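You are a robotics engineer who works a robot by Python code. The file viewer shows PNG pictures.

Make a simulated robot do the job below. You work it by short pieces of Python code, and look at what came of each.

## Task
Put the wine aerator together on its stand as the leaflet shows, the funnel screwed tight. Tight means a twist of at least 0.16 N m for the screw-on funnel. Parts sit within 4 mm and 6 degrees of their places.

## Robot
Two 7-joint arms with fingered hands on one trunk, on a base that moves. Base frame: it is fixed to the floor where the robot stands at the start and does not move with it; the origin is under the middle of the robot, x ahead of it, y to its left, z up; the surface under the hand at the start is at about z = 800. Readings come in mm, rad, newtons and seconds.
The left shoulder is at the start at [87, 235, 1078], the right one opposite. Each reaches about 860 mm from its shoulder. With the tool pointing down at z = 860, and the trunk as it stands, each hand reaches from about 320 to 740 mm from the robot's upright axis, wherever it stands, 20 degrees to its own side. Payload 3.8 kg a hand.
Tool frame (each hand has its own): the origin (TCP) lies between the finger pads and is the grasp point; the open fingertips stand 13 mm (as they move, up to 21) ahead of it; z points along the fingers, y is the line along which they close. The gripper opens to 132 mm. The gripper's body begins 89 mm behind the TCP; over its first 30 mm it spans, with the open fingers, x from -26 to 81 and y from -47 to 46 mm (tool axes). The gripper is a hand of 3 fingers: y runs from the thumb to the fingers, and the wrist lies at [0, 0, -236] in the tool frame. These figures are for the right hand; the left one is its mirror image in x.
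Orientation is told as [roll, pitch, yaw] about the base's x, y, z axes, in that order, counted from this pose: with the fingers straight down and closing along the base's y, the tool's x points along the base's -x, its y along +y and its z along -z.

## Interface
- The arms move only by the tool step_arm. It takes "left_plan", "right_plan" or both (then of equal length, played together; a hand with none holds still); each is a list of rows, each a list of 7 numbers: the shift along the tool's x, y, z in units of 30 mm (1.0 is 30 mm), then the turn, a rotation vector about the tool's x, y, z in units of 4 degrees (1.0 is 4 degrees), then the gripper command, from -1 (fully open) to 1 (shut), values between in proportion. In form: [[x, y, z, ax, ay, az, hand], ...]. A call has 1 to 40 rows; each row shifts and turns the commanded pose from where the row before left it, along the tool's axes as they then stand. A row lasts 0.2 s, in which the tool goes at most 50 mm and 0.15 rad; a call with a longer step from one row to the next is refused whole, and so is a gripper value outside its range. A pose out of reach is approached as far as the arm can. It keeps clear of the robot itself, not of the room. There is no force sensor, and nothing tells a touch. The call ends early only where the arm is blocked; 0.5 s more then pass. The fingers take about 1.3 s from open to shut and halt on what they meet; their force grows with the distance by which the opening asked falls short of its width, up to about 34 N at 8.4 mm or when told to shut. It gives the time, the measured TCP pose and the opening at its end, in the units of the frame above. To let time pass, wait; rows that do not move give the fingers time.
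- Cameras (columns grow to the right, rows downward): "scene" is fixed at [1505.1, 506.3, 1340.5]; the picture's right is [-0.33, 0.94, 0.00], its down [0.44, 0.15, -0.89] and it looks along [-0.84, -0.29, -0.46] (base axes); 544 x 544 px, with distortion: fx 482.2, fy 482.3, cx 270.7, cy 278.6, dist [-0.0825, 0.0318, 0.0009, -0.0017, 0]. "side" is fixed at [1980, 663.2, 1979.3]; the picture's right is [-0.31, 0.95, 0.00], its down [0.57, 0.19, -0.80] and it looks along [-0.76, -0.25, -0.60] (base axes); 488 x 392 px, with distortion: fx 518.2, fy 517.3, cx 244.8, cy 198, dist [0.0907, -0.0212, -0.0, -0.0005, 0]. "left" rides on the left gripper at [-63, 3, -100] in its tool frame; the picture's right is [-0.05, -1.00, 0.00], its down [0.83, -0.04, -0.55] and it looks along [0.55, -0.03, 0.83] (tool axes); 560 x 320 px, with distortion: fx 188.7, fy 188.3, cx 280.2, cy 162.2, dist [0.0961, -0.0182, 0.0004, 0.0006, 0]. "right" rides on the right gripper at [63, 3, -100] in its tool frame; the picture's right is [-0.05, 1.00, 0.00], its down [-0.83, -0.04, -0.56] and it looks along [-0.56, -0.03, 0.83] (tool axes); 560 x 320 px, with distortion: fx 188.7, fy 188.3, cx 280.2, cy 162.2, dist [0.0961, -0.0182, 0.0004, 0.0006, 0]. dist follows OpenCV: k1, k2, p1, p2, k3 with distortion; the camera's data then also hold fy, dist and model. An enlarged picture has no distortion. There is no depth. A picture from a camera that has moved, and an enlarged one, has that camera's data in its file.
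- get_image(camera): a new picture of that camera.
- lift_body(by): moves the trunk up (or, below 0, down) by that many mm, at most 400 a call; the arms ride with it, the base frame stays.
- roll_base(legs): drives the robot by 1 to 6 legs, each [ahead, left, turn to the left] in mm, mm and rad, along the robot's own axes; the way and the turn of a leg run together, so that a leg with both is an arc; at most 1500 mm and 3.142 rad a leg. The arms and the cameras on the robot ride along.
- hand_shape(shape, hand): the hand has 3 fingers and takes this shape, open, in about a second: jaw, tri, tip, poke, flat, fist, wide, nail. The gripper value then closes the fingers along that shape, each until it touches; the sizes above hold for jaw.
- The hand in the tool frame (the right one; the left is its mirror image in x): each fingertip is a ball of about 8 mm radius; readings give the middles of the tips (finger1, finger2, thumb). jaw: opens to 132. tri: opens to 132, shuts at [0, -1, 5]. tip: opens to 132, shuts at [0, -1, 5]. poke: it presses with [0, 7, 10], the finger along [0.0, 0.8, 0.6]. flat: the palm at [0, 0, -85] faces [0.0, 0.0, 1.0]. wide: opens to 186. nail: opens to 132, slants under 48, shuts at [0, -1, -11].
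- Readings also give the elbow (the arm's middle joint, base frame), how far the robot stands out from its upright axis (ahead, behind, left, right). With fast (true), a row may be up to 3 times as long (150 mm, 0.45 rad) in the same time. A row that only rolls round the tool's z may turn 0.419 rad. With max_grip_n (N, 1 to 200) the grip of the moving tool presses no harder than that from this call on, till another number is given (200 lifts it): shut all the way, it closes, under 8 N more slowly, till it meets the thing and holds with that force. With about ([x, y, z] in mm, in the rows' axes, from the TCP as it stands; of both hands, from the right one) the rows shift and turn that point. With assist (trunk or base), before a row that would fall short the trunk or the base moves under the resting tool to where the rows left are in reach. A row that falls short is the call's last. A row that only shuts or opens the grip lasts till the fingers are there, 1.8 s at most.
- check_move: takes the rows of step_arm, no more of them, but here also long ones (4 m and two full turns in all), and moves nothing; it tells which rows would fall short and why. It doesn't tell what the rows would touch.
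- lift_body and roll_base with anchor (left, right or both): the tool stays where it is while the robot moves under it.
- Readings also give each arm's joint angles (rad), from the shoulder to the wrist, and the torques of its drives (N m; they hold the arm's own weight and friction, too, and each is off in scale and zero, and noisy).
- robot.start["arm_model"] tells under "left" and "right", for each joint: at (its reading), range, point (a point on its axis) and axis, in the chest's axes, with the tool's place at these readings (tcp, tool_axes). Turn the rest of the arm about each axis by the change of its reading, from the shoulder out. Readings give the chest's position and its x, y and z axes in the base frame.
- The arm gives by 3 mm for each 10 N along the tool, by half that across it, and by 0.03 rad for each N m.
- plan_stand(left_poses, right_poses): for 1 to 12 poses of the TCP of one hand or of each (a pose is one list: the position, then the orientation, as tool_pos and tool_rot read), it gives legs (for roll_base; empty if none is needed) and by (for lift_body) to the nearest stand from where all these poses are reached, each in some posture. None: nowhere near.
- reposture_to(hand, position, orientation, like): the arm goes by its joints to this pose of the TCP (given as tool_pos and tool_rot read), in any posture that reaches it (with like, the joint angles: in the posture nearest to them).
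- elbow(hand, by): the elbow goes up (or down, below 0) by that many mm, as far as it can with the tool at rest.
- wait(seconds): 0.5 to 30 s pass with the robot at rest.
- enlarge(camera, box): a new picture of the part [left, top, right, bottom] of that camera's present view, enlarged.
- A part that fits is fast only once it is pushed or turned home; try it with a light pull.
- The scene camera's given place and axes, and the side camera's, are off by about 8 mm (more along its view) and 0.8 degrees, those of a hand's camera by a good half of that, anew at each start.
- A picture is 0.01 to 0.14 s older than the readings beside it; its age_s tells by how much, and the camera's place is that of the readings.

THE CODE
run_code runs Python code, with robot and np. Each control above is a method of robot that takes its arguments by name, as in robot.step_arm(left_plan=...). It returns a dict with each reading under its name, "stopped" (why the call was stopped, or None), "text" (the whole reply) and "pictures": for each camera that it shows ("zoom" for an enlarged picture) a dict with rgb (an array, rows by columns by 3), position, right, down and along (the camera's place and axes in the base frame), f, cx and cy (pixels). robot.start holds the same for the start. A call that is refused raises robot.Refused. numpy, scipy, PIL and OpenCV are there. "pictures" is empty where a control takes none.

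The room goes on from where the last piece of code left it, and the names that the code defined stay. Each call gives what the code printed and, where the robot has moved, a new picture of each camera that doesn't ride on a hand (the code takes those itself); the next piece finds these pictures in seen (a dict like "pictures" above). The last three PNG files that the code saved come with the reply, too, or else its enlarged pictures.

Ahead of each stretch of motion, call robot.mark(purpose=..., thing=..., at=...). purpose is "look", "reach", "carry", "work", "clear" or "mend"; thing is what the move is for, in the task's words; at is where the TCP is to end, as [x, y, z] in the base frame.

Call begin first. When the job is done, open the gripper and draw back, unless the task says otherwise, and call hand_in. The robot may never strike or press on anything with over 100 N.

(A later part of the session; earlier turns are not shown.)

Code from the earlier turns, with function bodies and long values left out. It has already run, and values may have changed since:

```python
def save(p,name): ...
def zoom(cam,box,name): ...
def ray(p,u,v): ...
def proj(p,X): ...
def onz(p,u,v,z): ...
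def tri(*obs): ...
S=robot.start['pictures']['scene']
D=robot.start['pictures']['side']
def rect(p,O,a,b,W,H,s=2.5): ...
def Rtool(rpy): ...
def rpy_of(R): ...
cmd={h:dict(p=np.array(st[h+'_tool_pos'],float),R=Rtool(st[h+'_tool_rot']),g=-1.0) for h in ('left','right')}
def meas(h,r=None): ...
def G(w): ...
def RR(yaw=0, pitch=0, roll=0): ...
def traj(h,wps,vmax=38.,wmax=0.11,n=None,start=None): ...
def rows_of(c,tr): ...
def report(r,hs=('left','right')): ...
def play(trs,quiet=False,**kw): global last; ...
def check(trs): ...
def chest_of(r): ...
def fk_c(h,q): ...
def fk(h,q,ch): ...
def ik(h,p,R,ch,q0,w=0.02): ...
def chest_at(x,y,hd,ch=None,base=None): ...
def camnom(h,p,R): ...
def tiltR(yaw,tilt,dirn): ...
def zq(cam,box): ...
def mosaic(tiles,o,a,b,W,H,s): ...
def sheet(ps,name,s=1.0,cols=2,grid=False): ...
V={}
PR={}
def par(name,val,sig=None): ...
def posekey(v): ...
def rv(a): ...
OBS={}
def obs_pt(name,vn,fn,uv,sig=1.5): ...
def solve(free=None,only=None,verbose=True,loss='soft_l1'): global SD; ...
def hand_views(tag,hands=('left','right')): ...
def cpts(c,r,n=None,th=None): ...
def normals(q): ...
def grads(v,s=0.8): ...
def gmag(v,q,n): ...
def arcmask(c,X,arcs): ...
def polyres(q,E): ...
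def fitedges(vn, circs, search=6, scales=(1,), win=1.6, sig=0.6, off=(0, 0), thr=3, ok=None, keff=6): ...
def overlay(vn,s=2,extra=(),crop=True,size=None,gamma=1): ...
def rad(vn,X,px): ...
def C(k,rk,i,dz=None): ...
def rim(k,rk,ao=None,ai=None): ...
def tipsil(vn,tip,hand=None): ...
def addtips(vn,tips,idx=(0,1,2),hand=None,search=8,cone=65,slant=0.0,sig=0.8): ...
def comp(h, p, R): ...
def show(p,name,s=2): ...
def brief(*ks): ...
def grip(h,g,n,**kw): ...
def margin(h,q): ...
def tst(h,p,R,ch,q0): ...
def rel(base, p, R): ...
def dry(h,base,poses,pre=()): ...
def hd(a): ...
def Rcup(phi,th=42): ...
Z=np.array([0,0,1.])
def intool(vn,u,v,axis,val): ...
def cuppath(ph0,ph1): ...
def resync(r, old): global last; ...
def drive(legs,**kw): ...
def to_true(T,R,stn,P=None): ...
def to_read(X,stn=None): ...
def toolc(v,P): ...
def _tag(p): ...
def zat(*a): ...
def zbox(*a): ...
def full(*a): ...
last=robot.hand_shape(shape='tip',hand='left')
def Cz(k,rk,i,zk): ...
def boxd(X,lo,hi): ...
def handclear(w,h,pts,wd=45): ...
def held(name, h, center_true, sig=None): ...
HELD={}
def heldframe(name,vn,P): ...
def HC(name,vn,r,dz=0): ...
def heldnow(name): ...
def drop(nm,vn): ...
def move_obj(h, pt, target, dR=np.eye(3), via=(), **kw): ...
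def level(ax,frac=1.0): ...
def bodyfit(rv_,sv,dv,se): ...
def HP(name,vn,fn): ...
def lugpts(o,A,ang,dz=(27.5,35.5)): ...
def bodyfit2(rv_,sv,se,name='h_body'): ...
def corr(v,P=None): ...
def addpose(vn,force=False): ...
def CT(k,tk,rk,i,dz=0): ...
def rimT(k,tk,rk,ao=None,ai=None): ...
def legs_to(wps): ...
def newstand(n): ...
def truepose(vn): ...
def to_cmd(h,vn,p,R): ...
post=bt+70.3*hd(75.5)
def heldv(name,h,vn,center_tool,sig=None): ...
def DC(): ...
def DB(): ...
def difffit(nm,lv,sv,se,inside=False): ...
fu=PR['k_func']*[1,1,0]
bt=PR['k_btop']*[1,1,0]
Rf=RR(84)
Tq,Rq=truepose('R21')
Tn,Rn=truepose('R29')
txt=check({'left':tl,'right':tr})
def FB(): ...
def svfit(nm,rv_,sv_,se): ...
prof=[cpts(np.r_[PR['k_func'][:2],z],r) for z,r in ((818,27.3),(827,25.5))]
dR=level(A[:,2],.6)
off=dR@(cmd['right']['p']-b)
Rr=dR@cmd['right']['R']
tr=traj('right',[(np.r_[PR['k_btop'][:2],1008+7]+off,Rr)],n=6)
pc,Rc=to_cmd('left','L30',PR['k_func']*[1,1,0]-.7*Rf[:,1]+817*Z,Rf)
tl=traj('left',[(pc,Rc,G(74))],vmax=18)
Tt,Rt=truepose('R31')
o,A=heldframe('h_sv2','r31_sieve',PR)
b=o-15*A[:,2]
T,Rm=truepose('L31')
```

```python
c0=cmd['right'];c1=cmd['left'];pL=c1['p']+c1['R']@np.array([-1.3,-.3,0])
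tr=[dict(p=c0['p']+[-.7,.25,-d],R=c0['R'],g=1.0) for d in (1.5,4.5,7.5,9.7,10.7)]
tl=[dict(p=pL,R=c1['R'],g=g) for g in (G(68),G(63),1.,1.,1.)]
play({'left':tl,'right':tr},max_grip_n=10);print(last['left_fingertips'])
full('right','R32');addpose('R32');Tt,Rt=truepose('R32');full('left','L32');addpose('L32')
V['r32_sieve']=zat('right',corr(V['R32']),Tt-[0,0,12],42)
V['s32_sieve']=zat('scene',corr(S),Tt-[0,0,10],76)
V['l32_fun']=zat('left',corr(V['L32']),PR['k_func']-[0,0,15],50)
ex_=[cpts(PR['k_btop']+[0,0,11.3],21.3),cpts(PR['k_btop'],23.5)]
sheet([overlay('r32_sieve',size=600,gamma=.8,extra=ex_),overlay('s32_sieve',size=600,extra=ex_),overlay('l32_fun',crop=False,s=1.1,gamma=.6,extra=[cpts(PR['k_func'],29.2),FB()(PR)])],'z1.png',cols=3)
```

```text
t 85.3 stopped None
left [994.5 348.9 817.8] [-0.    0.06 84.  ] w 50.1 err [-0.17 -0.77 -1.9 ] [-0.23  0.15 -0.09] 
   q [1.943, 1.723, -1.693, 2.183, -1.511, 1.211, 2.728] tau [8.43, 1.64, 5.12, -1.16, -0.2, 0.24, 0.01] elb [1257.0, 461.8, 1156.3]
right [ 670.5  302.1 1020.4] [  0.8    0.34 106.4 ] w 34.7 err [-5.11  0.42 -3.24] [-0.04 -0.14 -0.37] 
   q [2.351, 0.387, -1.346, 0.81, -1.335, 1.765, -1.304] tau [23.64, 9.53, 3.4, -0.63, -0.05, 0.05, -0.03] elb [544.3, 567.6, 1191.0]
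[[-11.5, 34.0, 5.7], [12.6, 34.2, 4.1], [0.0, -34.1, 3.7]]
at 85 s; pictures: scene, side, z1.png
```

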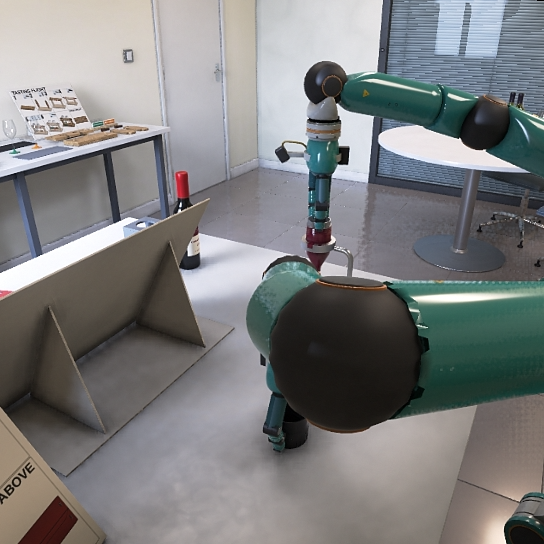

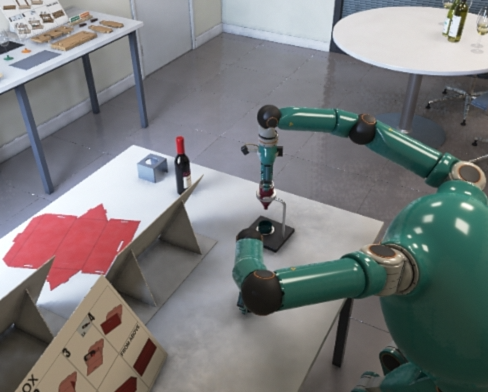

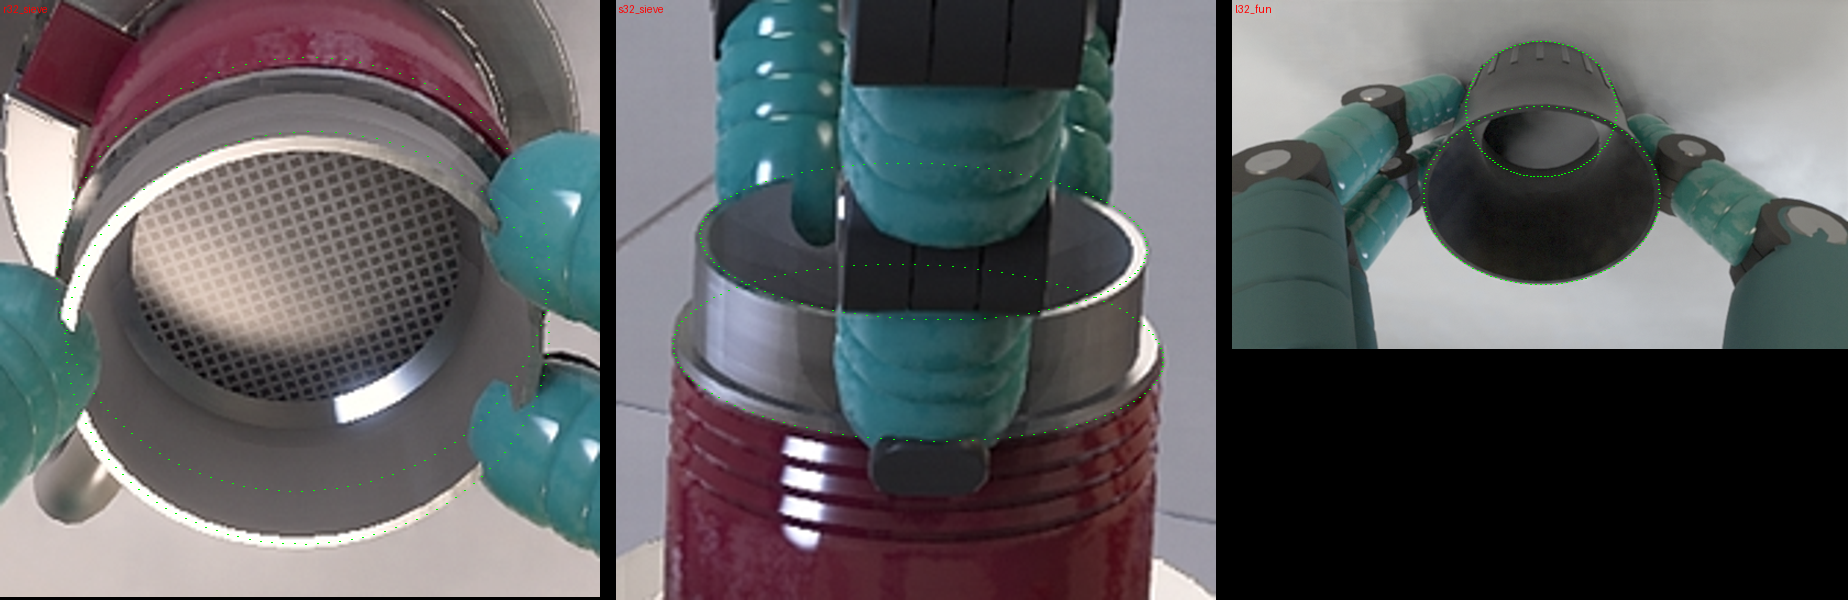

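```python
c=corr(V['s_bring']);print('post',onz(c,444,337,818.5),rad('s_bring',post+818*Z,14))
post=bt+70.3*hd(75.5)
Rh=tiltR(108,60,-72);ph_=post+885*Z-4.5*Rh[:,2]-1.5*Rh[:,1]
full('right','R32b');addpose('R32b')
offR=cmd['right']['p']-truepose('R32')[0];offL=cmd['left']['p']-truepose('L32')[0];print(offR,offL)
c0=cmd['right']
rel_=[dict(p=c0['p'],R=c0['R'],g=G(54))]
tr=traj('right',[(c0['p']+[0,0,32],None,G(54)),(np.array([645,400,1050])+offR,tiltR(108,15,-72),G(48)),(np.array([650,455,985])+offR,tiltR(108,42,-72),G(42)),(ph_-45*Rh[:,2]+offR,Rh,G(38))],vmax=32,start=rel_[0])
pL=cmd['left']['p'];Rl=cmd['left']['R']
tl=traj('left',[(pL+[0,0,50],None),((930,340,1000),None),((790,318,1060),None),(bt+[8,1,1058]+offL,None),(bt-.7*Rl[:,1]+1046*Z+offL,None)],vmax=30)
tl=[dict(cmd['left'])]*2+tl
print(len(tr),len(tl),check({'right':tr,'left':tl}))
print(check({'right':tr+traj('right',[(ph_+offR,Rh)],start=tr[-1])}))
bodypts=np.vstack([cpts(bt+z*Z,r) for z,r in ((1019.5,21.3),(1008,23.5),(990,23.5),(950,23.5))])
standpts=np.vstack([cpts(bt+z*Z,33) for z in (965,972,980)]+[post+z*Z+5*hd(a) for z in np.arange(820,975,5) for a in range(0,360,60)]+[bt+r*hd(75.5)+z*Z for r in range(33,72,4) for z in (967,977)])
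for i,w in enumerate(tr):
    w2=dict(w,p=w['p']-offR);l=tl[min(i,len(tl)-1)]
    print(w2['p'].round(),handclear(w2,'right',np.vstack([standpts,bodypts]),(1-w['g'])*66),round(np.linalg.norm((l['p']-w['p'])[:2])),end=' | ')
```

```text
post [686.99 369.64 818.5 ] 4.974801890473561
[ 5.06 -0.64  3.02] [0.48 0.97 1.99]
14 20 every row is in reach
left fingertips at the last pose, as now bent (base frame): [[638.0, 318.0, 1041.0], [635.0, 294.0, 1042.0], [704.0, 298.0, 1043.0]]
right fingertips at the last pose, as now bent (base frame): [[655.0, 393.0, 918.0], [652.0, 404.0, 897.0], [702.0, 414.0, 908.0]]
every row is in reach
right fingertips at the last pose, as now bent (base frame): [[667.0, 355.0, 895.0], [664.0, 367.0, 874.0], [714.0, 377.0, 885.0]]
[ 671.  302. 1029.] ('tips', np.float64(0.0)) 323 | [ 671.  302. 1050.] ('tips', np.float64(16.3)) 323 | [ 667.  314. 1052.] ('tips', np.float64(18.3)) 325 | [ 656.  350. 1052.] ('tips', np.float64(22.4)) 334 | [ 646.  388. 1051.] ('tips', np.float64(50.0)) 345 | [ 645.  410. 1048.] ('tips', np.float64(68.3)) 344 | [ 646.  427. 1038.] ('tips', np.float64(71.4)) 335 | [ 647.  442. 1021.] ('tips', np.float64(71.5)) 323 | [ 648.  452. 1002.] ('tips', np.float64(68.8)) 308 | [650. 455. 982.] ('tips', np.float64(64.8)) 291 | [656. 447. 960.] ('tips', np.float64(54.3)) 262 | [666. 430. 933.] ('tips', np.float64(35.6)) 223 | [672. 416. 916.] ('tips', np.float64(20.8)) 185 | [675. 411. 910.] ('tips', np.float64(15.4)) 157 |
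at 85 s; pictures: scene, side
```

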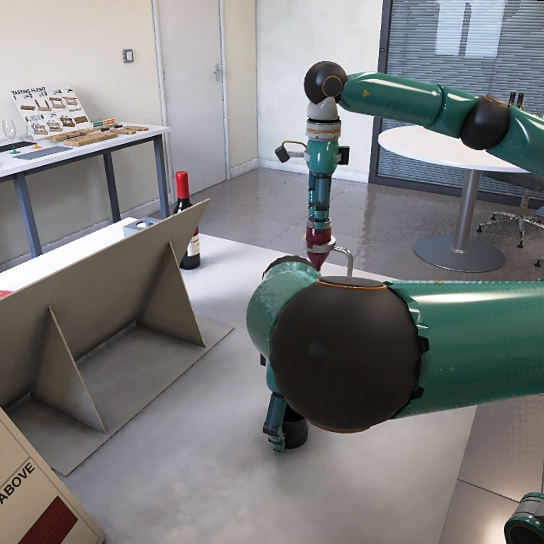

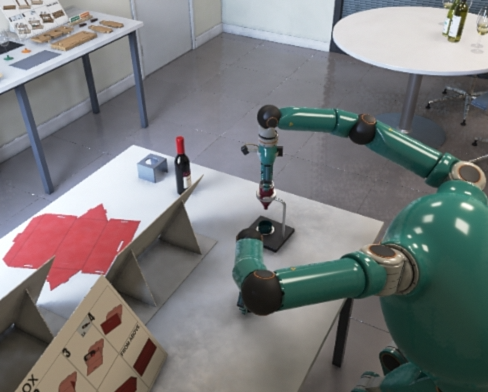

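```python
robot.mark(purpose='clear',thing='sieve',at=[671,302,1052])
play({'right':rel_},quiet=True)
robot.mark(purpose='carry',thing='funnel',at=[669,301,1022])
play({'right':tr,'left':tl})
full('right','R33');addpose('R33');full('left','L33');addpose('L33');Tt,Rt=truepose('L33')
V['l33_fun']=zat('left',corr(V['L33']),Tt-[0,0,0],54)
V['s33_fun']=zat('scene',corr(S),Tt-[0,0,20],76)
show(V['R33'],'right.png')
sheet([overlay('l33_fun',crop=False,s=1.5,gamma=.7),overlay('s33_fun',crop=False,s=1.3,gamma=.8)],'z1.png')
```

```text
t 91.0 stopped None
right [675.7 408.9 909.9] [ -0.57  60.1  107.03] w 38.5 err [-4.05 -1.06 -2.87] [-0.01 -0.3  -0.48] 
   q [1.745, 1.051, -1.363, 2.44, -2.777, 1.091, -0.164] tau [15.84, 7.08, 4.82, 1.39, -1.01, -0.13, -0.02] elb [326.4, 688.9, 1060.3]
left [ 669.5  301.7 1047.3] [-0.11  0.06 84.  ] w 49.6 err [-0.59 -0.51 -0.69] [-0.25  0.03 -0.09] 
   q [2.423, 0.738, -1.52, 1.112, -1.15, 1.719, 2.775] tau [17.27, 2.88, 4.98, -2.16, -0.18, 0.18, 0.04] elb [946.4, 404.7, 1225.5]
at 91 s; pictures: scene, side, right.png, z1.png
```

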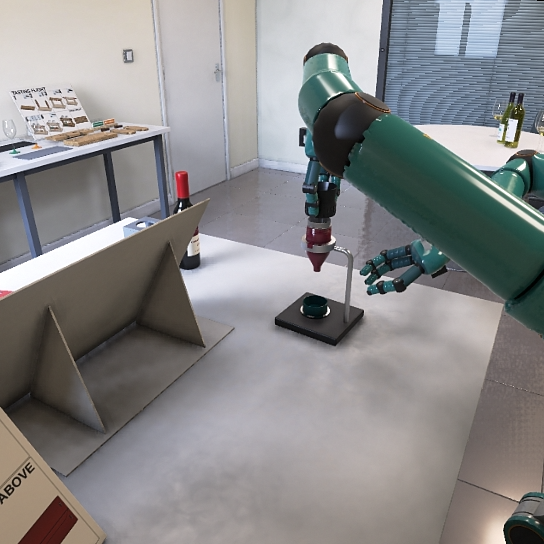

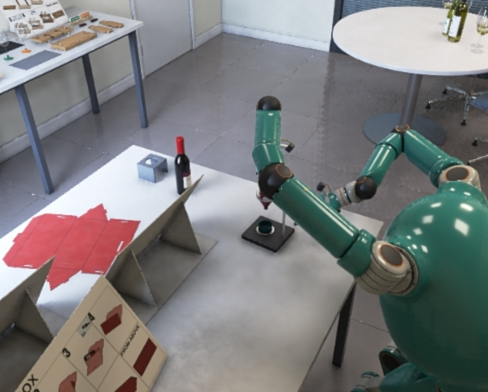

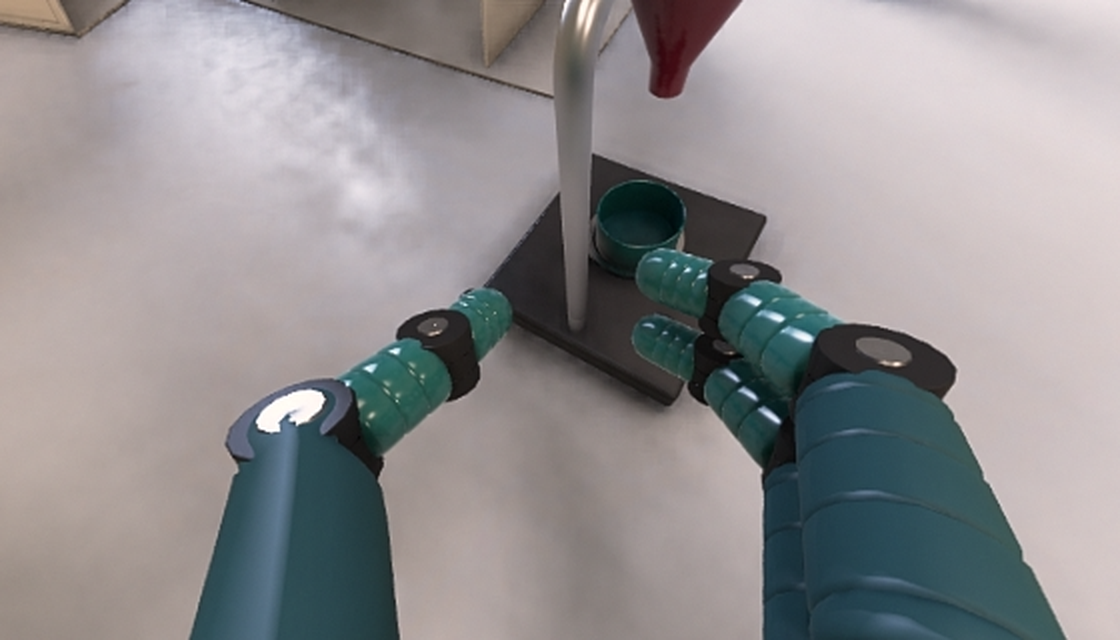

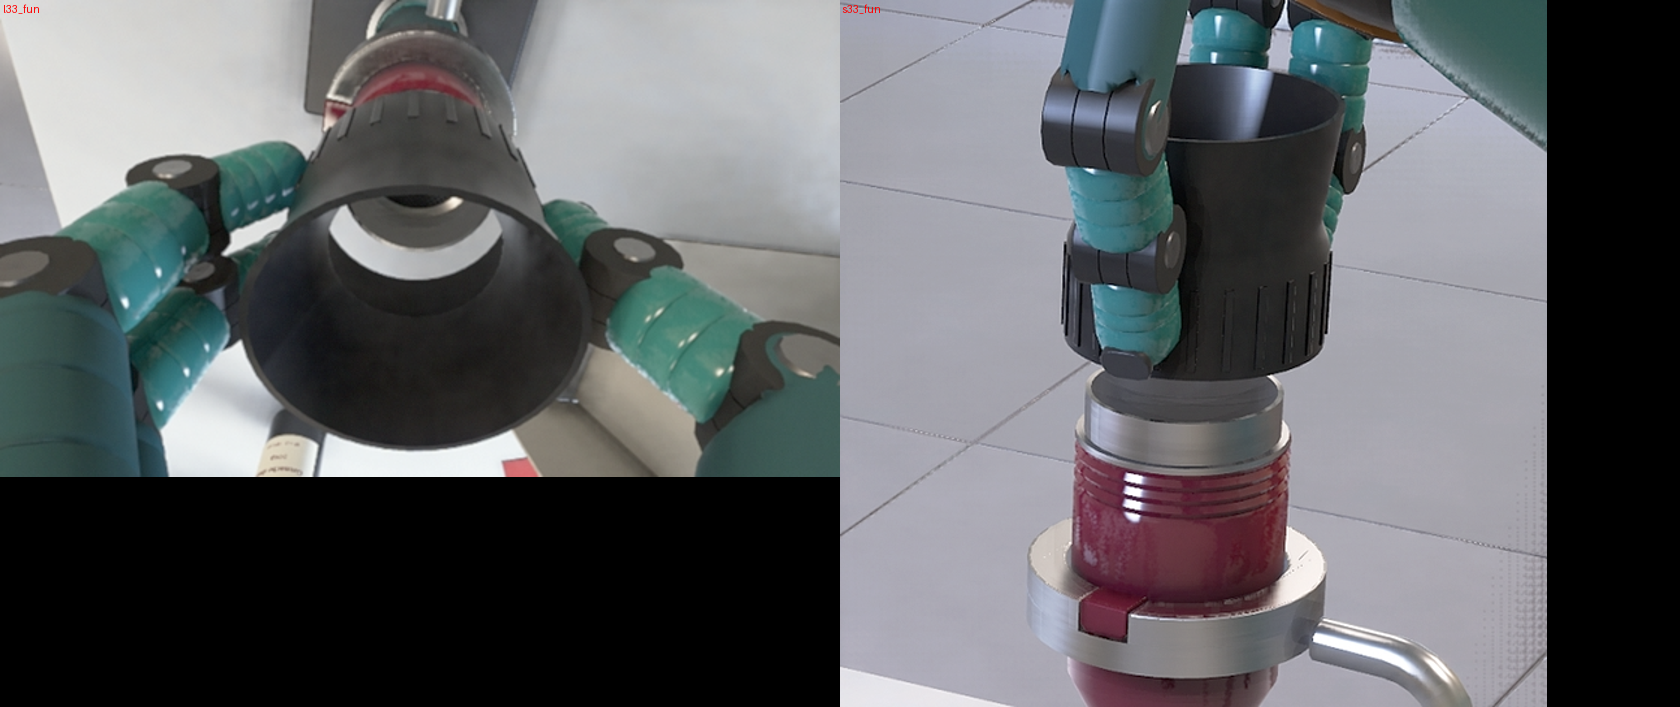

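```python
par('k_post',[687,369.6,5.0],[1.5,1.5,.2])
def postfit(vn,zs,se=5):
    v=V[vn];addpose(vn);c=corr(v);E=[];meta=[]
    def pts(P,c,zz,sg):
        ax=np.r_[P['k_post'][:2],0];d=(ax-c['position'])*[1,1,0];L=np.linalg.norm(d);d/=L;t=np.cross(Z,d);r=P['k_post'][2]
        return np.array([ax+z*Z+s*t*r*np.sqrt(1-(r/L)**2)-d*r*r/L for z,s in zip(zz,sg)])
    zz=np.r_[zs,zs];sg=np.r_[np.ones(len(zs)),-np.ones(len(zs))]
    q=proj(c,pts(PR,c,zz,sg));t=proj(c,pts(PR,c,zz+1,sg))-q;t/=np.linalg.norm(t,axis=1)[:,None];n=np.c_[t[:,1],-t[:,0]]
    ts=np.arange(-se,se+.01,.2);g=gmag(v,q[:,None]+ts[None,:,None]*n[:,None],n[:,None]);i0=np.sqrt(g).sum(0).argmax()
    g[:,np.abs(ts-ts[i0])>2]=0;E=q+ts[g.argmax(1)][:,None]*n
    OBS['post@'+vn]=(vn,lambda P,c:((proj(c,pts(P,c,zz,sg))-E)*n).sum(1)/1.2);return ts[i0],np.round(ts[g.argmax(1)],1)
V['r33_post']=zat('right',corr(V['R33']),post+860*Z,55)
print(postfit('r33_post',np.arange(840,900,10.),8),postfit('s_bring',np.arange(840,900,10.)))
print(fitedges('r33_post',{'cupr':(lambda P:cpts(P['k_cupseat'],P['r_cup'][0]),[(100,260)])},8) if not par('k_cupseat',np.r_[PR['k_bringc'][:2],842.3],1.5) else 0)
heldv('h_fun','left','l33_fun',[0,.5,-34.5]);par('hh_fun',[51.6],.3)
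def funfit(nm,lv,sv,se,bot=True):
    o=[fitedges(lv,{'hf_o':(HC(nm,lv,('r_fun',0)),None),'hf_i':(HC(nm,lv,('r_fun',1)),[(-70,70)])},se,thr=1.5)] if lv else []
    if lv and bot: o+=[fitedges(lv,{'hf_b':(HC(nm,lv,('r_skirt',0),('hh_fun',0)),[(-45,45)])},se,thr=2)]
    if sv: o+=[fitedges(sv,{'hf_i':(HC(nm,sv,('r_fun',1)),[(0,80)]),'hf_o':(HC(nm,sv,('r_fun',0)),[(150,200)])},se,thr=2),fitedges(sv,{'hf_b':(HC(nm,sv,('r_skirt',0),('hh_fun',0)),[(-85,-50),(-5,85)])},se,thr=2)]
    return o
par('k_svtop',PR['k_btop']+[0,0,11.3],1.5)
for se in (7,2,2):
    print(funfit('h_fun','l33_fun','s33_fun',se),fitedges('l33_fun',{'k_ringc_o':(C('k_ringc','r_ring',0),[(-60,60)])},se),fitedges('s33_fun',{'sv_o':(C('k_svtop','r_sieve',0),[(-110,110)]),'sv_i':(C('k_svtop','r_sieve',1),[(-80,80)])},3),fitedges('s33_fun',{'k_ringc_o':(C('k_ringc','r_ring',0),[(-115,-45),(-10,115)])},2))
    solve(verbose=False)
brief('h_fun','hh_fun','k_post','k_svtop','k_btop','k_ringc','k_cupseat',posekey(V['L33']),posekey(V['R33']))
o,A=heldframe('h_fun','l33_fun',PR);b=o-51.6*A[:,2];print('funnel bottom',b,'axis',A[:,2]*57.3,'delta',PR['k_btop']-b)
sheet([overlay('l33_fun',size=600,gamma=.6),overlay('s33_fun',size=600,gamma=.7),overlay('r33_post',crop=False,s=1.2,extra=[cpts(np.r_[PR['k_post'][:2],z],5) for z in (818.5,850,885)])],'z1.png',cols=3)
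```

```text
(np.float64(-2.199999999999995), array([-2.2, -2.2, -2.4, -2.6, -3. , -2.6, -1.2, -1. , -1.6, -0.4, -2. , -1.6])) (np.float64(1.0000000000000053), array([1. , 0.8, 1. , 1. , 1. , 1.2, 1.6, 1.8, 2. , 2. , 1.4, 1.6]))
(1, array([ 3., -1.]))
[(1, array([-4.,  0.])), (1, array([-7., -7.])), (1, array([-3., -5.])), (1, array([ 0., -6.]))] (1, array([ 1., -2.])) (1, array([-1.,  2.])) (1, array([1., 0.]))
[(1, array([1., 0.])), (1, array([-2., -1.])), (1, array([0., 0.])), (1, array([-1.,  0.]))] (1, array([0., 1.])) (1, array([0., 0.])) (1, array([1., 0.]))
[(1, array([0., 0.])), (1, array([-2., -1.])), (1, array([0., 0.])), (1, array([-2.,  0.]))] (1, array([0., 1.])) (1, array([0., 0.])) (1, array([1., 0.]))
h_fun [ -0.63   1.65 -35.69   1.73   0.37] +- [0.25 0.25 0.38 0.13 0.14]
hh_fun [51.41] +- [0.11]
k_post [686.77 369.13   4.88] +- [0.64 0.45 0.08]
k_svtop [ 669.59  301.16 1018.91] +- [1.33 0.52 0.62]
k_btop [ 669.16  301.36 1008.15] +- [0.45 0.42 0.34]
k_ringc [669.83 301.42 979.13] +- [0.45 0.41 0.34]
k_cupseat [668.44 300.6  842.1 ] +- [0.67 1.16 1.05]
pose_left_670_302_1047 [ 0.68 -0.2  -0.44  0.11  0.02 -0.01] +- [0.29 0.27 0.27 0.07 0.07 0.07]
pose_right_676_409_910 [ 0.15  0.24 -0.42  0.   -0.06  0.07] +- [0.51 0.53 0.53 0.07 0.07 0.07]
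funnel bottom [ 668.57  304.1  1030.97] axis [ 0.36 -1.81 57.27] delta [  0.59  -2.75 -22.82]
at 91 s; pictures: none, as the robot has not moved
```

```python
sheet([overlay('l33_fun',size=600,gamma=.6),overlay('s33_fun',size=600,gamma=.7)],'z2.png',cols=3)
post=np.r_[PR['k_post'][:2],0];Rh=tiltR(108,60,-72)
# three tips about a 5 mm rod: fingers 6 mm to each side of it, thumb opposite
ph_=post+885*Z-4.2*Rh[:,2]-0.6*Rh[:,1]
pc,Rc=to_cmd('right','R33',ph_,Rh)
t1=traj('right',[(pc,Rc,G(26))],vmax=14);txt=check({'right':t1});print(txt)
if 'short' not in txt:
    robot.mark(purpose='reach',thing='stand',at=ph_.round().tolist())
    play({'right':t1});print(last['right_fingertips'])
    full('right','R34');addpose('R34');V['r34_post']=zat('right',corr(V['R34']),post+875*Z,45)
    print(postfit('r34_post',np.r_[835,845,855,895,905.],8));solve(verbose=False)
    T,Rm=truepose('R34');post=np.r_[PR['k_post'][:2],0];M=T+4.2*Rm[:,2];d=(post-M)*[1,1,0];print('post from tips: side',d@Rm[:,1],'ahead',d@hd(-72))
    overlay('r34_post',crop=False,s=1.5,extra=[cpts(np.r_[PR['k_post'][:2],z],5) for z in (818.5,885)]).save('z1.png')
```

```text
every row is in reach
right fingertips at the last pose, as now bent (base frame): [[663.0, 355.0, 895.0], [660.0, 367.0, 875.0], [713.0, 379.0, 886.0]]
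t 92.7 stopped None
right [686.5 373.4 888.3] [  0.17  60.16 107.89] w 26.8 err [-3.29  0.   -2.1 ] [-0.19 -0.33 -0.66] 
   q [1.744, 0.958, -1.4, 2.29, -2.813, 1.033, -0.178] tau [17.45, 6.96, 5.43, 1.57, -0.95, -0.05, -0.07] elb [344.0, 667.5, 1047.2]
[[11.9, 21.2, 4.4], [-12.4, 20.5, 4.7], [0.1, -22.3, 3.4]]
(np.float64(2.20000000000001), array([2.2, 2.2, 2.2, 0.4, 3.4, 2. , 2.2, 2.2, 2. , 0.4]))
post from tips: side 0.7309778690303494 ahead 0.666738733706752
at 93 s; pictures: scene, side, z2.png, z1.png
```

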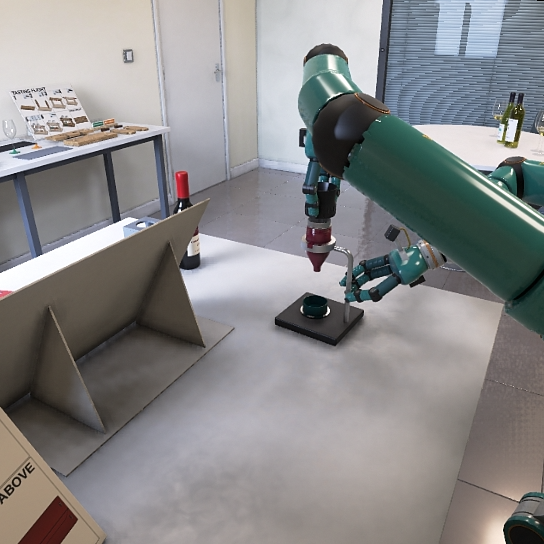

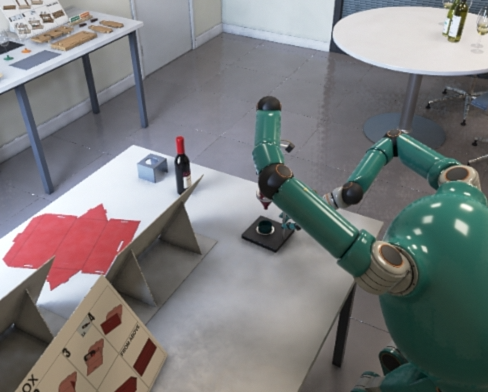

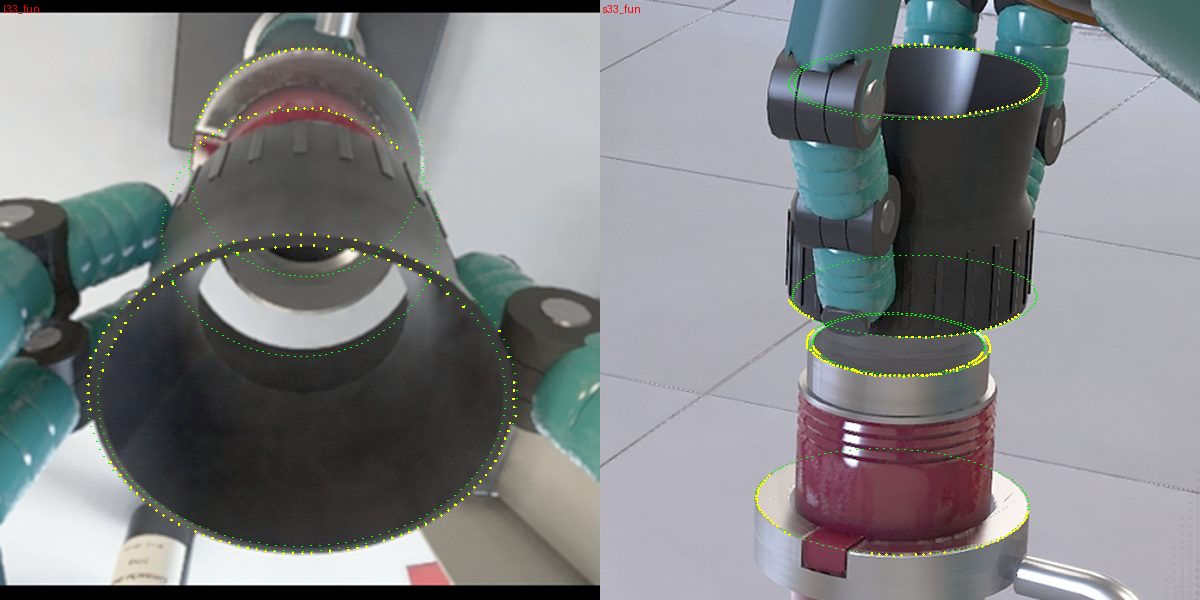

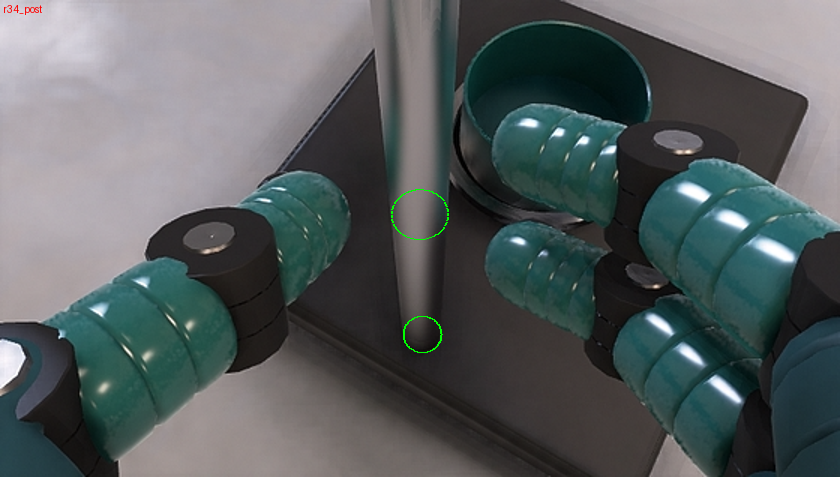

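```python
robot.mark(purpose='work',thing='stand',at=ph_.round().tolist())
grip('right',1.0,12);print(last['right_fingertips'])
drop('hf_b','l33_fun');drop('hf_b','s33_fun');PR['h_fun'][3:]=0;solve(verbose=False);brief('h_fun')
full('left','L35');addpose('L35');Tt,Rt=truepose('L35')
V['l35_fun']=zat('left',corr(V['L35']),Tt-[0,0,0],54)
V['s35_fun']=zat('scene',corr(S),Tt-[0,0,20],76)
par('k_ring2',PR['k_ringc'],[2,2,.3]);par('k_sv2',PR['k_svtop'],[2,2,.5])
OBS['link2']=(None,lambda P,c:(P['k_sv2']-P['k_ring2']-(P['k_btop']-P['k_ringc']))[:2]/.4)
for se in (4,2,2):
    print(funfit('h_fun','l35_fun','s35_fun',se),fitedges('l35_fun',{'ring_o':(C('k_ring2','r_ring',0),[(-60,60)])},se),fitedges('s35_fun',{'sv_o':(C('k_sv2','r_sieve',0),[(-110,110)]),'sv_i':(C('k_sv2','r_sieve',1),[(-80,80)])},se),fitedges('s35_fun',{'ring_o':(C('k_ring2','r_ring',0),[(-115,-45),(-10,115)])},se))
    solve(verbose=False)
brief('h_fun','hh_fun','k_sv2','k_ring2','k_ringc',posekey(V['L35']))
o,A=heldframe('h_fun','l35_fun',PR);b=o-51.6*A[:,2];print('funnel bottom',b,'axis',A[:,2]*57.3,'delta',PR['k_sv2']-b)
sheet([overlay('l35_fun',size=800,gamma=.6),overlay('s35_fun',size=800,gamma=.7)],'z1.png',cols=3)
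```

```text
t 94.3 stopped None
right [686.2 373.2 888.4] [  0.29  60.16 107.89] w 5.7 err [-3.59 -0.2  -2.  ] [-0.21 -0.28 -0.75] 
   q [1.745, 0.958, -1.4, 2.29, -2.812, 1.033, -0.18] tau [17.87, 5.19, 5.1, 1.66, -0.87, -0.05, -0.06] elb [344.7, 666.5, 1045.3]
[[12.1, 10.1, 5.0], [-11.8, 9.7, 5.1], [0.2, -10.8, 3.0]]
h_fun [ -0.33   1.61 -35.28   0.54  -0.15] +- [0.27 0.25 0.4  0.28 0.16]
[(1, array([0., 0.])), (1, array([1., 1.])), (1, array([0., 3.])), (1, array([-4.,  1.]))] (1, array([ 1., -2.])) (1, array([0., 0.])) (1, array([0., 0.]))
[(1, array([0., 0.])), (1, array([1., 0.])), (1, array([1., 0.])), (1, array([-1.,  0.]))] (1, array([0., 0.])) (1, array([0., 0.])) (1, array([0., 0.]))
[(1, array([0., 0.])), (1, array([1., 0.])), (1, array([2., 0.])), (1, array([-1.,  0.]))] (1, array([0., 0.])) (1, array([0., 0.])) (1, array([0., 0.]))
h_fun [ -0.17   1.6  -34.91   0.02  -0.34] +- [0.24 0.24 0.3  0.11 0.1 ]
hh_fun [51.34] +- [0.12]
k_sv2 [ 669.53  301.14 1018.9 ] +- [0.68 0.41 0.25]
k_ring2 [670.07 301.68 979.18] +- [0.6  0.4  0.23]
k_ringc [669.7  301.47 979.05] +- [0.43 0.38 0.24]
pose_left_669_302_1048 [ 0.67  0.05 -0.96 -0.06  0.03 -0.02] +- [0.45 0.26 0.27 0.07 0.07 0.07]
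funnel bottom [ 669.    302.4  1029.86] axis [-0.22  0.05 57.3 ] delta [  0.53  -1.26 -10.95]
at 94 s; pictures: scene, side, z1.png
```

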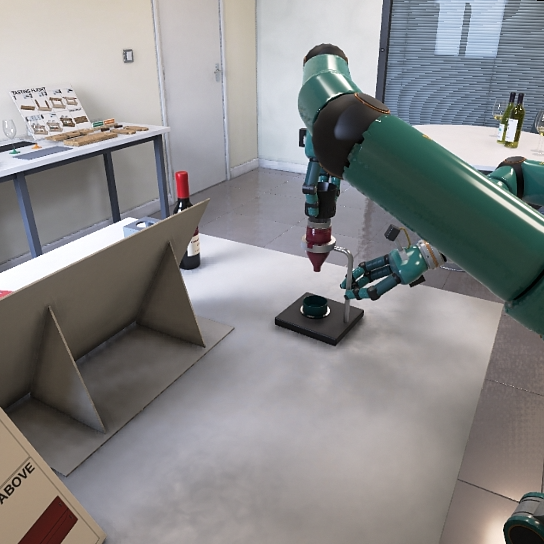

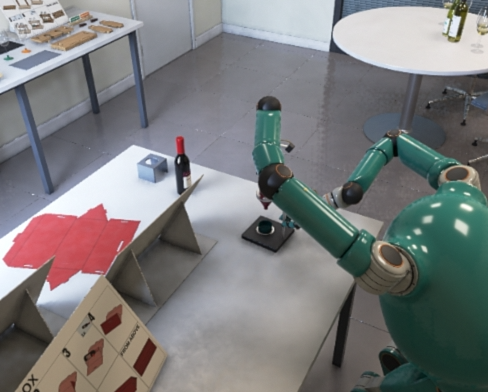

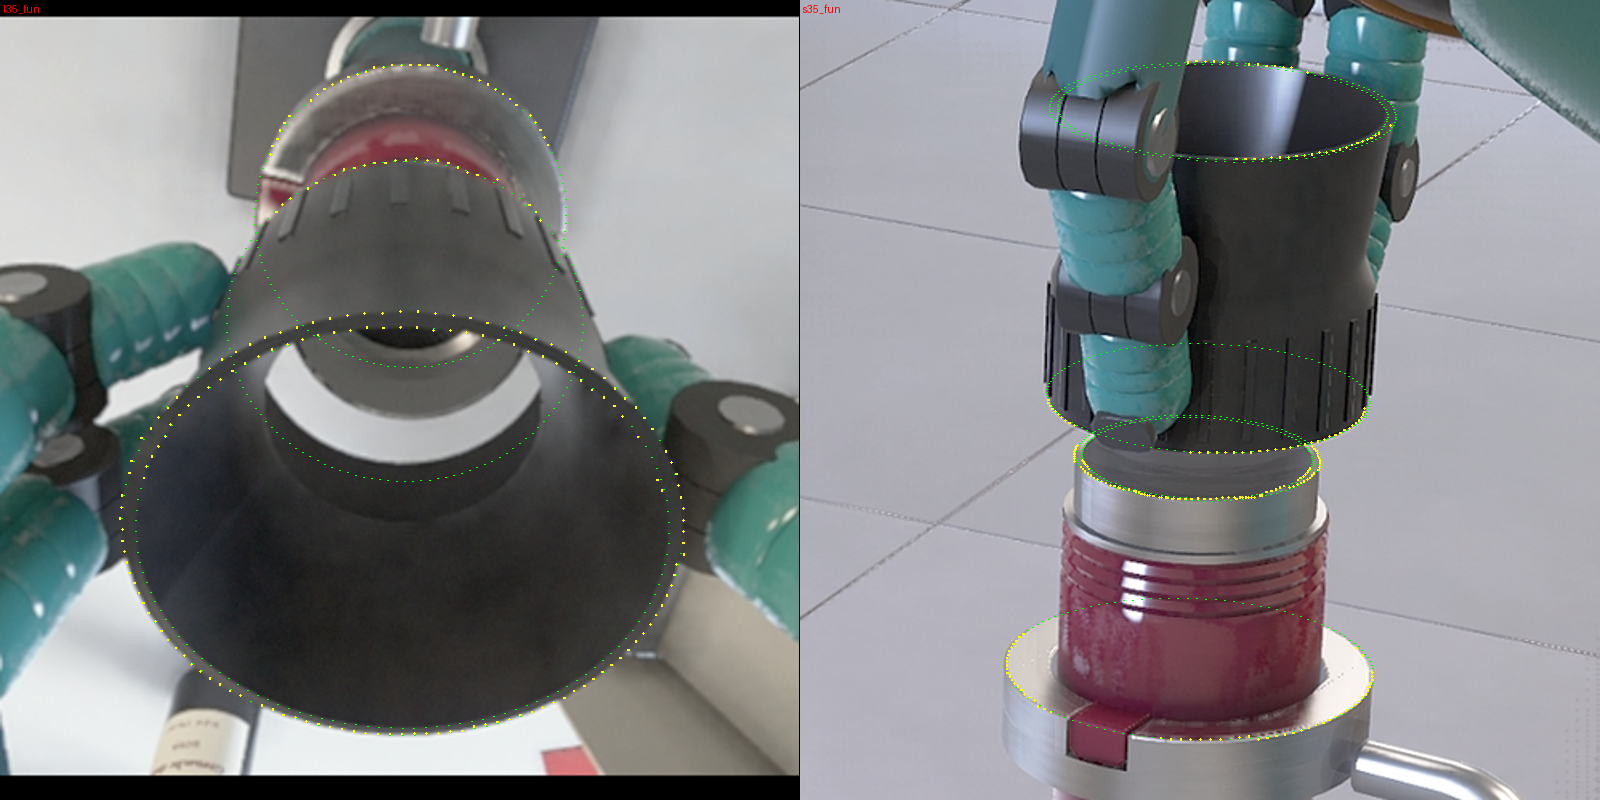

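```python
robot.mark(purpose='carry',thing='funnel',at=[670,301,1020])
ax=np.r_[(PR['k_sv2'][:2]+PR['k_btop'][:2])/2,0]
move_obj('left',b,ax+1012*Z,via=[ax+1025*Z],vmax=6)
LOG=[]
def funlook(tag,se=5,name='h_fun',show_=True):
    full('left','L'+tag);addpose('L'+tag);Tt,Rt=truepose('L'+tag)
    lv,sv='l%s_fun'%tag,'s%s_fun'%tag
    V[lv]=zat('left',corr(V['L'+tag]),Tt,54);V[sv]=zat('scene',corr(S),np.r_[ax[:2],1015],76)
    for s in (se,2):
        funfit(name,lv,sv,s);fitedges(lv,{'ring_o':(C('k_ring2','r_ring',0),[(-55,55)])},s);fitedges(sv,{'ring_o':(C('k_ring2','r_ring',0),[(-100,-45),(-10,100)])},2)
        solve(verbose=False)
    o,A=heldframe(name,lv,PR);b=o-51.5*A[:,2];print('funnel bottom',b,'axis',A[:,2]*57.3,'delta',(PR['k_sv2']-b)[:2],'in hand',PR[name],'ring',PR['k_ring2'])
    if show_: sheet([overlay(lv,size=700,gamma=.6),overlay(sv,size=700,gamma=.7)],'z1.png')
    return b,A
b,A=funlook('36')
```

```text
t 95.6 stopped None
left [ 670.3  300.4 1029.2] [ 0.    0.06 83.88] w 49.6 err [-0.08 -0.67 -0.94] [-0.23  0.15 -0.21] 
   q [2.396, 0.749, -1.527, 1.148, -1.162, 1.684, 2.789] tau [17.31, 3.96, 5.26, -2.15, -0.12, 0.21, 0.07] elb [948.6, 398.1, 1221.4]
funnel bottom [ 668.69  300.84 1012.79] axis [-0.19  0.18 57.3 ] delta [0.67 0.24] in hand [ -0.17   1.61 -34.97  -0.11  -0.31] ring [669.88 301.65 979.16]
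at 96 s; pictures: scene, side, z1.png
```

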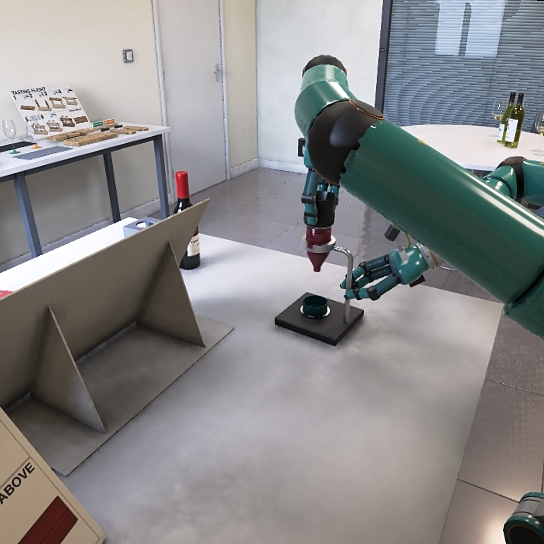

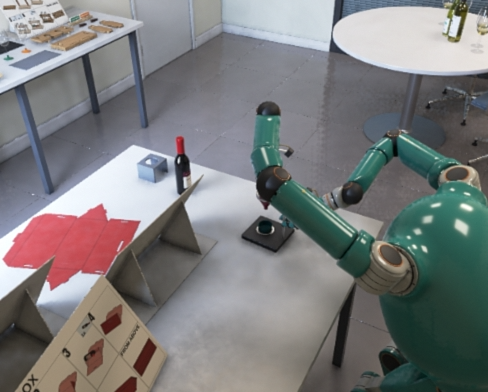

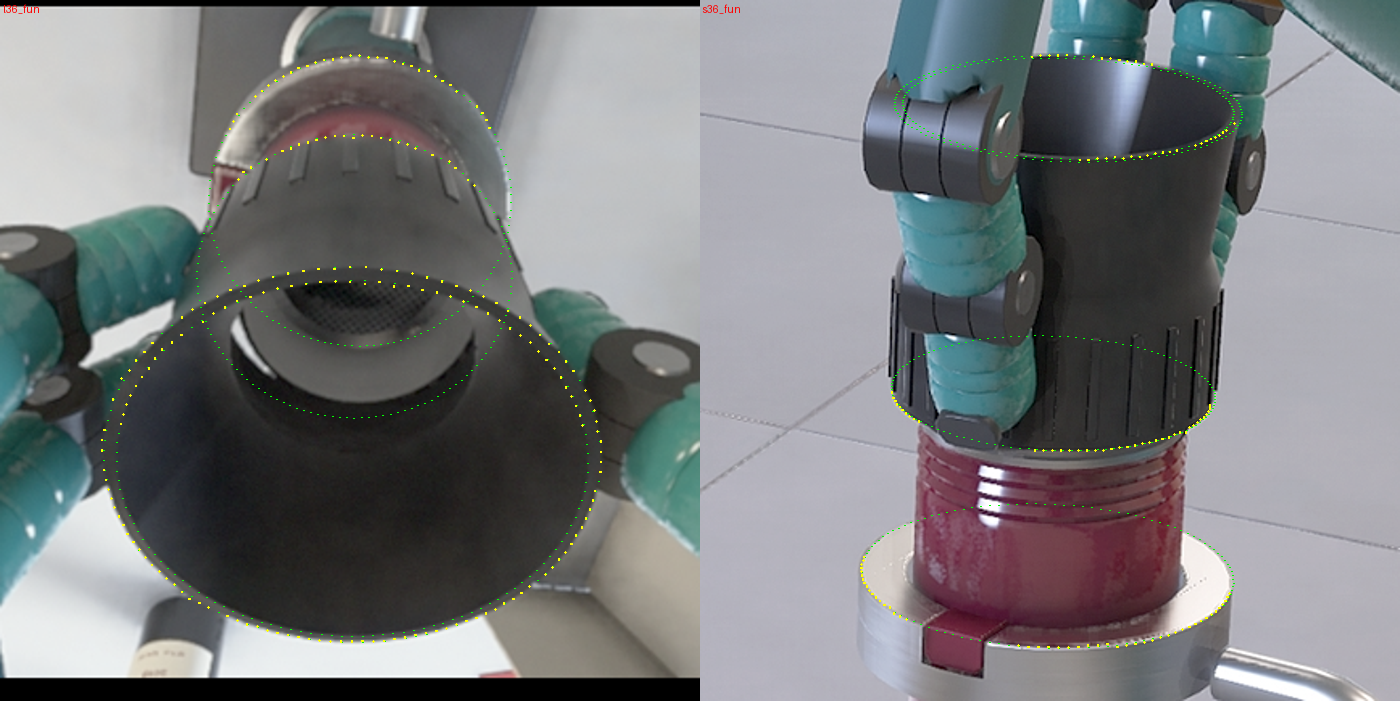

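```python
def funlook2(tag,prev,se=5,show_=True):
    nm='h_fun'+tag;par(nm,PR[prev],[1,1,3,2,2]);HELD[nm]=HELD['h_fun']
    return funlook(tag,se,nm,show_)+(nm,)
c0=cmd['left']
play({'left':[dict(p=c0['p']+[.5,.35,-d],R=c0['R'],g=1.0) for d in (1.,3.5,6.,8.,9.)]})
b,A,hn=funlook2('37','h_fun')
print(last['right_joint torques'])
```

```text
t 96.8 stopped None
left [ 670.3  301.6 1023.9] [ 0.34  0.17 84.  ] w 49.8 err [-0.58  0.18  2.76] [-0.31  0.5  -0.09] 
   q [2.388, 0.756, -1.527, 1.169, -1.166, 1.67, 2.8] tau [14.07, 2.45, 3.81, -1.61, -0.06, 0.14, 0.01] elb [954.1, 396.7, 1216.0]
funnel bottom [ 669.78  301.52 1007.5 ] axis [-0.   -0.13 57.3 ] delta [-0.31 -0.45] in hand [ -0.01   1.35 -35.42   0.09  -0.39] ring [669.99 301.63 979.19]
[17.29, 5.52, 5.17, 1.66, -1.03, -0.11, 0.01]
at 97 s; pictures: scene, side, z1.png
```

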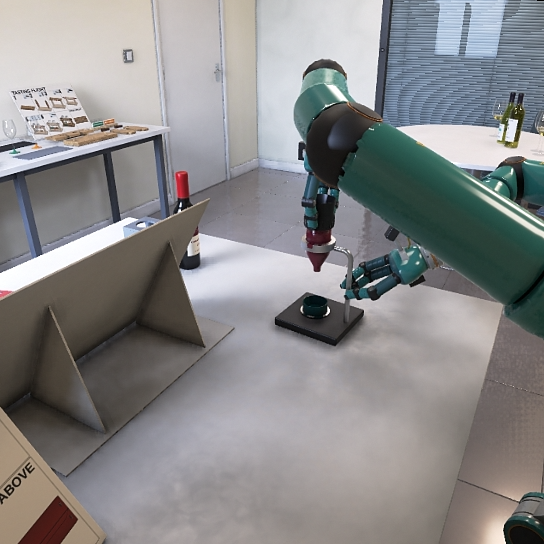

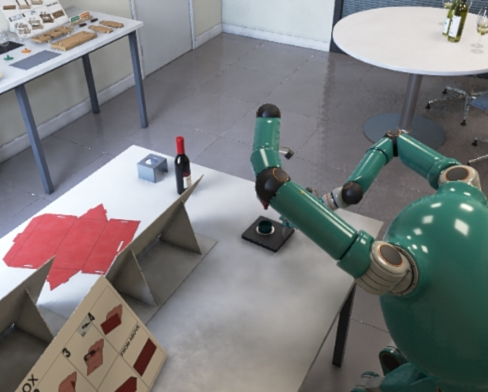

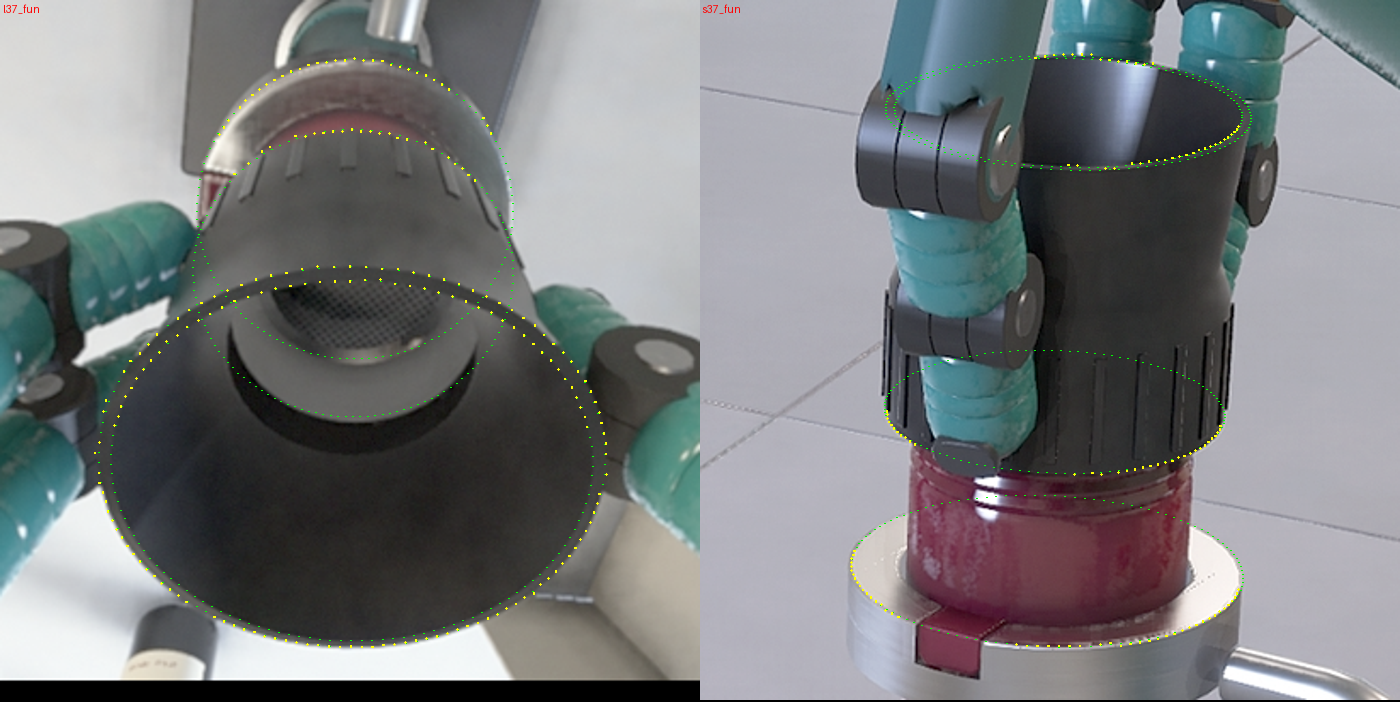

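```python
CEN=np.array([-.1,1.45,0.]);TOT=[0.]
def screw(deg,dz,step=8.2,g=1.0,**kw):
    c=cmd['left'];cen=c['p']+c['R']@CEN;n=int(np.ceil(abs(deg)/step));tr=[]
    for i in range(1,n+1):
        f=i/n;Rz=rv([0,0,-deg*f]);tr.append(dict(p=cen+Rz@(c['p']-cen)-[0,0,dz*f],R=Rz@c['R'],g=g))
    TOT[0]+=deg
    return play({'left':tr},**kw)
def ribs(sv):
    pass
def funlook3(tag,se=5,show_=True):
    # funnel measured by itself: top rim in the hand camera, skirt's lower edge and rim in the scene camera
    full('left','L'+tag);addpose('L'+tag);Tt,Rt=truepose('L'+tag)
    lv,sv='l%s_fun'%tag,'s%s_fun'%tag
    V[lv]=zat('left',corr(V['L'+tag]),Tt,54);V[sv]=zat('scene',corr(S),np.r_[ax[:2],1015],76)
    nm='h_fun'+tag;par(nm,np.r_[PR[HN[0]][:3],0,0],[1,1,3,1.5,1.5]);HELD[nm]=('left',Rt.T.copy());HN[0]=nm
    c=corr(V[sv]);tips=[Tt+Rt@np.array(t) for t in last['left_fingertips']];dirs=(c['position']-ax)*[1,1,0];dirs/=np.linalg.norm(dirs)
    front=[proj(c,t)[0] for t in tips if np.dot(t-ax,dirs)>-8]
    ok=lambda q:np.all([np.abs(q[:,0]-f[0])>38 for f in front]+[np.ones(len(q),bool)],0)
    for s in (se,2):
        fitedges(lv,{'hf_o':(HC(nm,lv,('r_fun',0)),None),'hf_i':(HC(nm,lv,('r_fun',1)),[(-70,70)])},s,thr=1.5)
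        fitedges(sv,{'hf_b':(HC(nm,sv,('r_skirt',0),('hh_fun',0)),[(-85,85)])},s,thr=2,ok=ok)
        fitedges(sv,{'ring_o':(C('k_ring2','r_ring',0),[(-90,-45),(-10,90)])},2)
        solve(verbose=False,free=lambda k:k==nm or k==posekey(V[lv]))
    o,A=heldframe(nm,lv,PR);b=o-51.5*A[:,2];print('turned',TOT[0],'funnel bottom',b,'axis',A[:,2]*57.3,'in hand',PR[nm][:3],'right tau',last['right_joint torques'])
    if show_: sheet([overlay(lv,size=650,gamma=.6),overlay(sv,size=650,gamma=.7)],'z1.png')
    return b
HN=[hn]
robot.mark(purpose='work',thing='funnel',at=[670,301,1015])
screw(115,0.0)
b=funlook3('38')
```

```text
t 100.2 stopped None
left [ 668.2  299.5 1023. ] [ -0.11   0.   -31.  ] w 50.0 err [-0.42 -0.98  1.86] [ 0.11  0.16 -0.09] 
   q [2.292, 0.731, -1.337, 1.152, -1.306, 1.77, 0.82] tau [15.18, 3.9, 4.18, -1.12, -0.38, 0.29, -0.05] elb [945.3, 390.1, 1195.7]
turned 115.0 funnel bottom [ 668.13  301.18 1005.59] axis [ 0.14 -0.17 57.3 ] in hand [ -0.06   1.09 -35.6 ] right tau [17.83, 5.38, 5.61, 1.74, -0.99, -0.2, -0.04]
at 100 s; pictures: scene, side, z1.png
```

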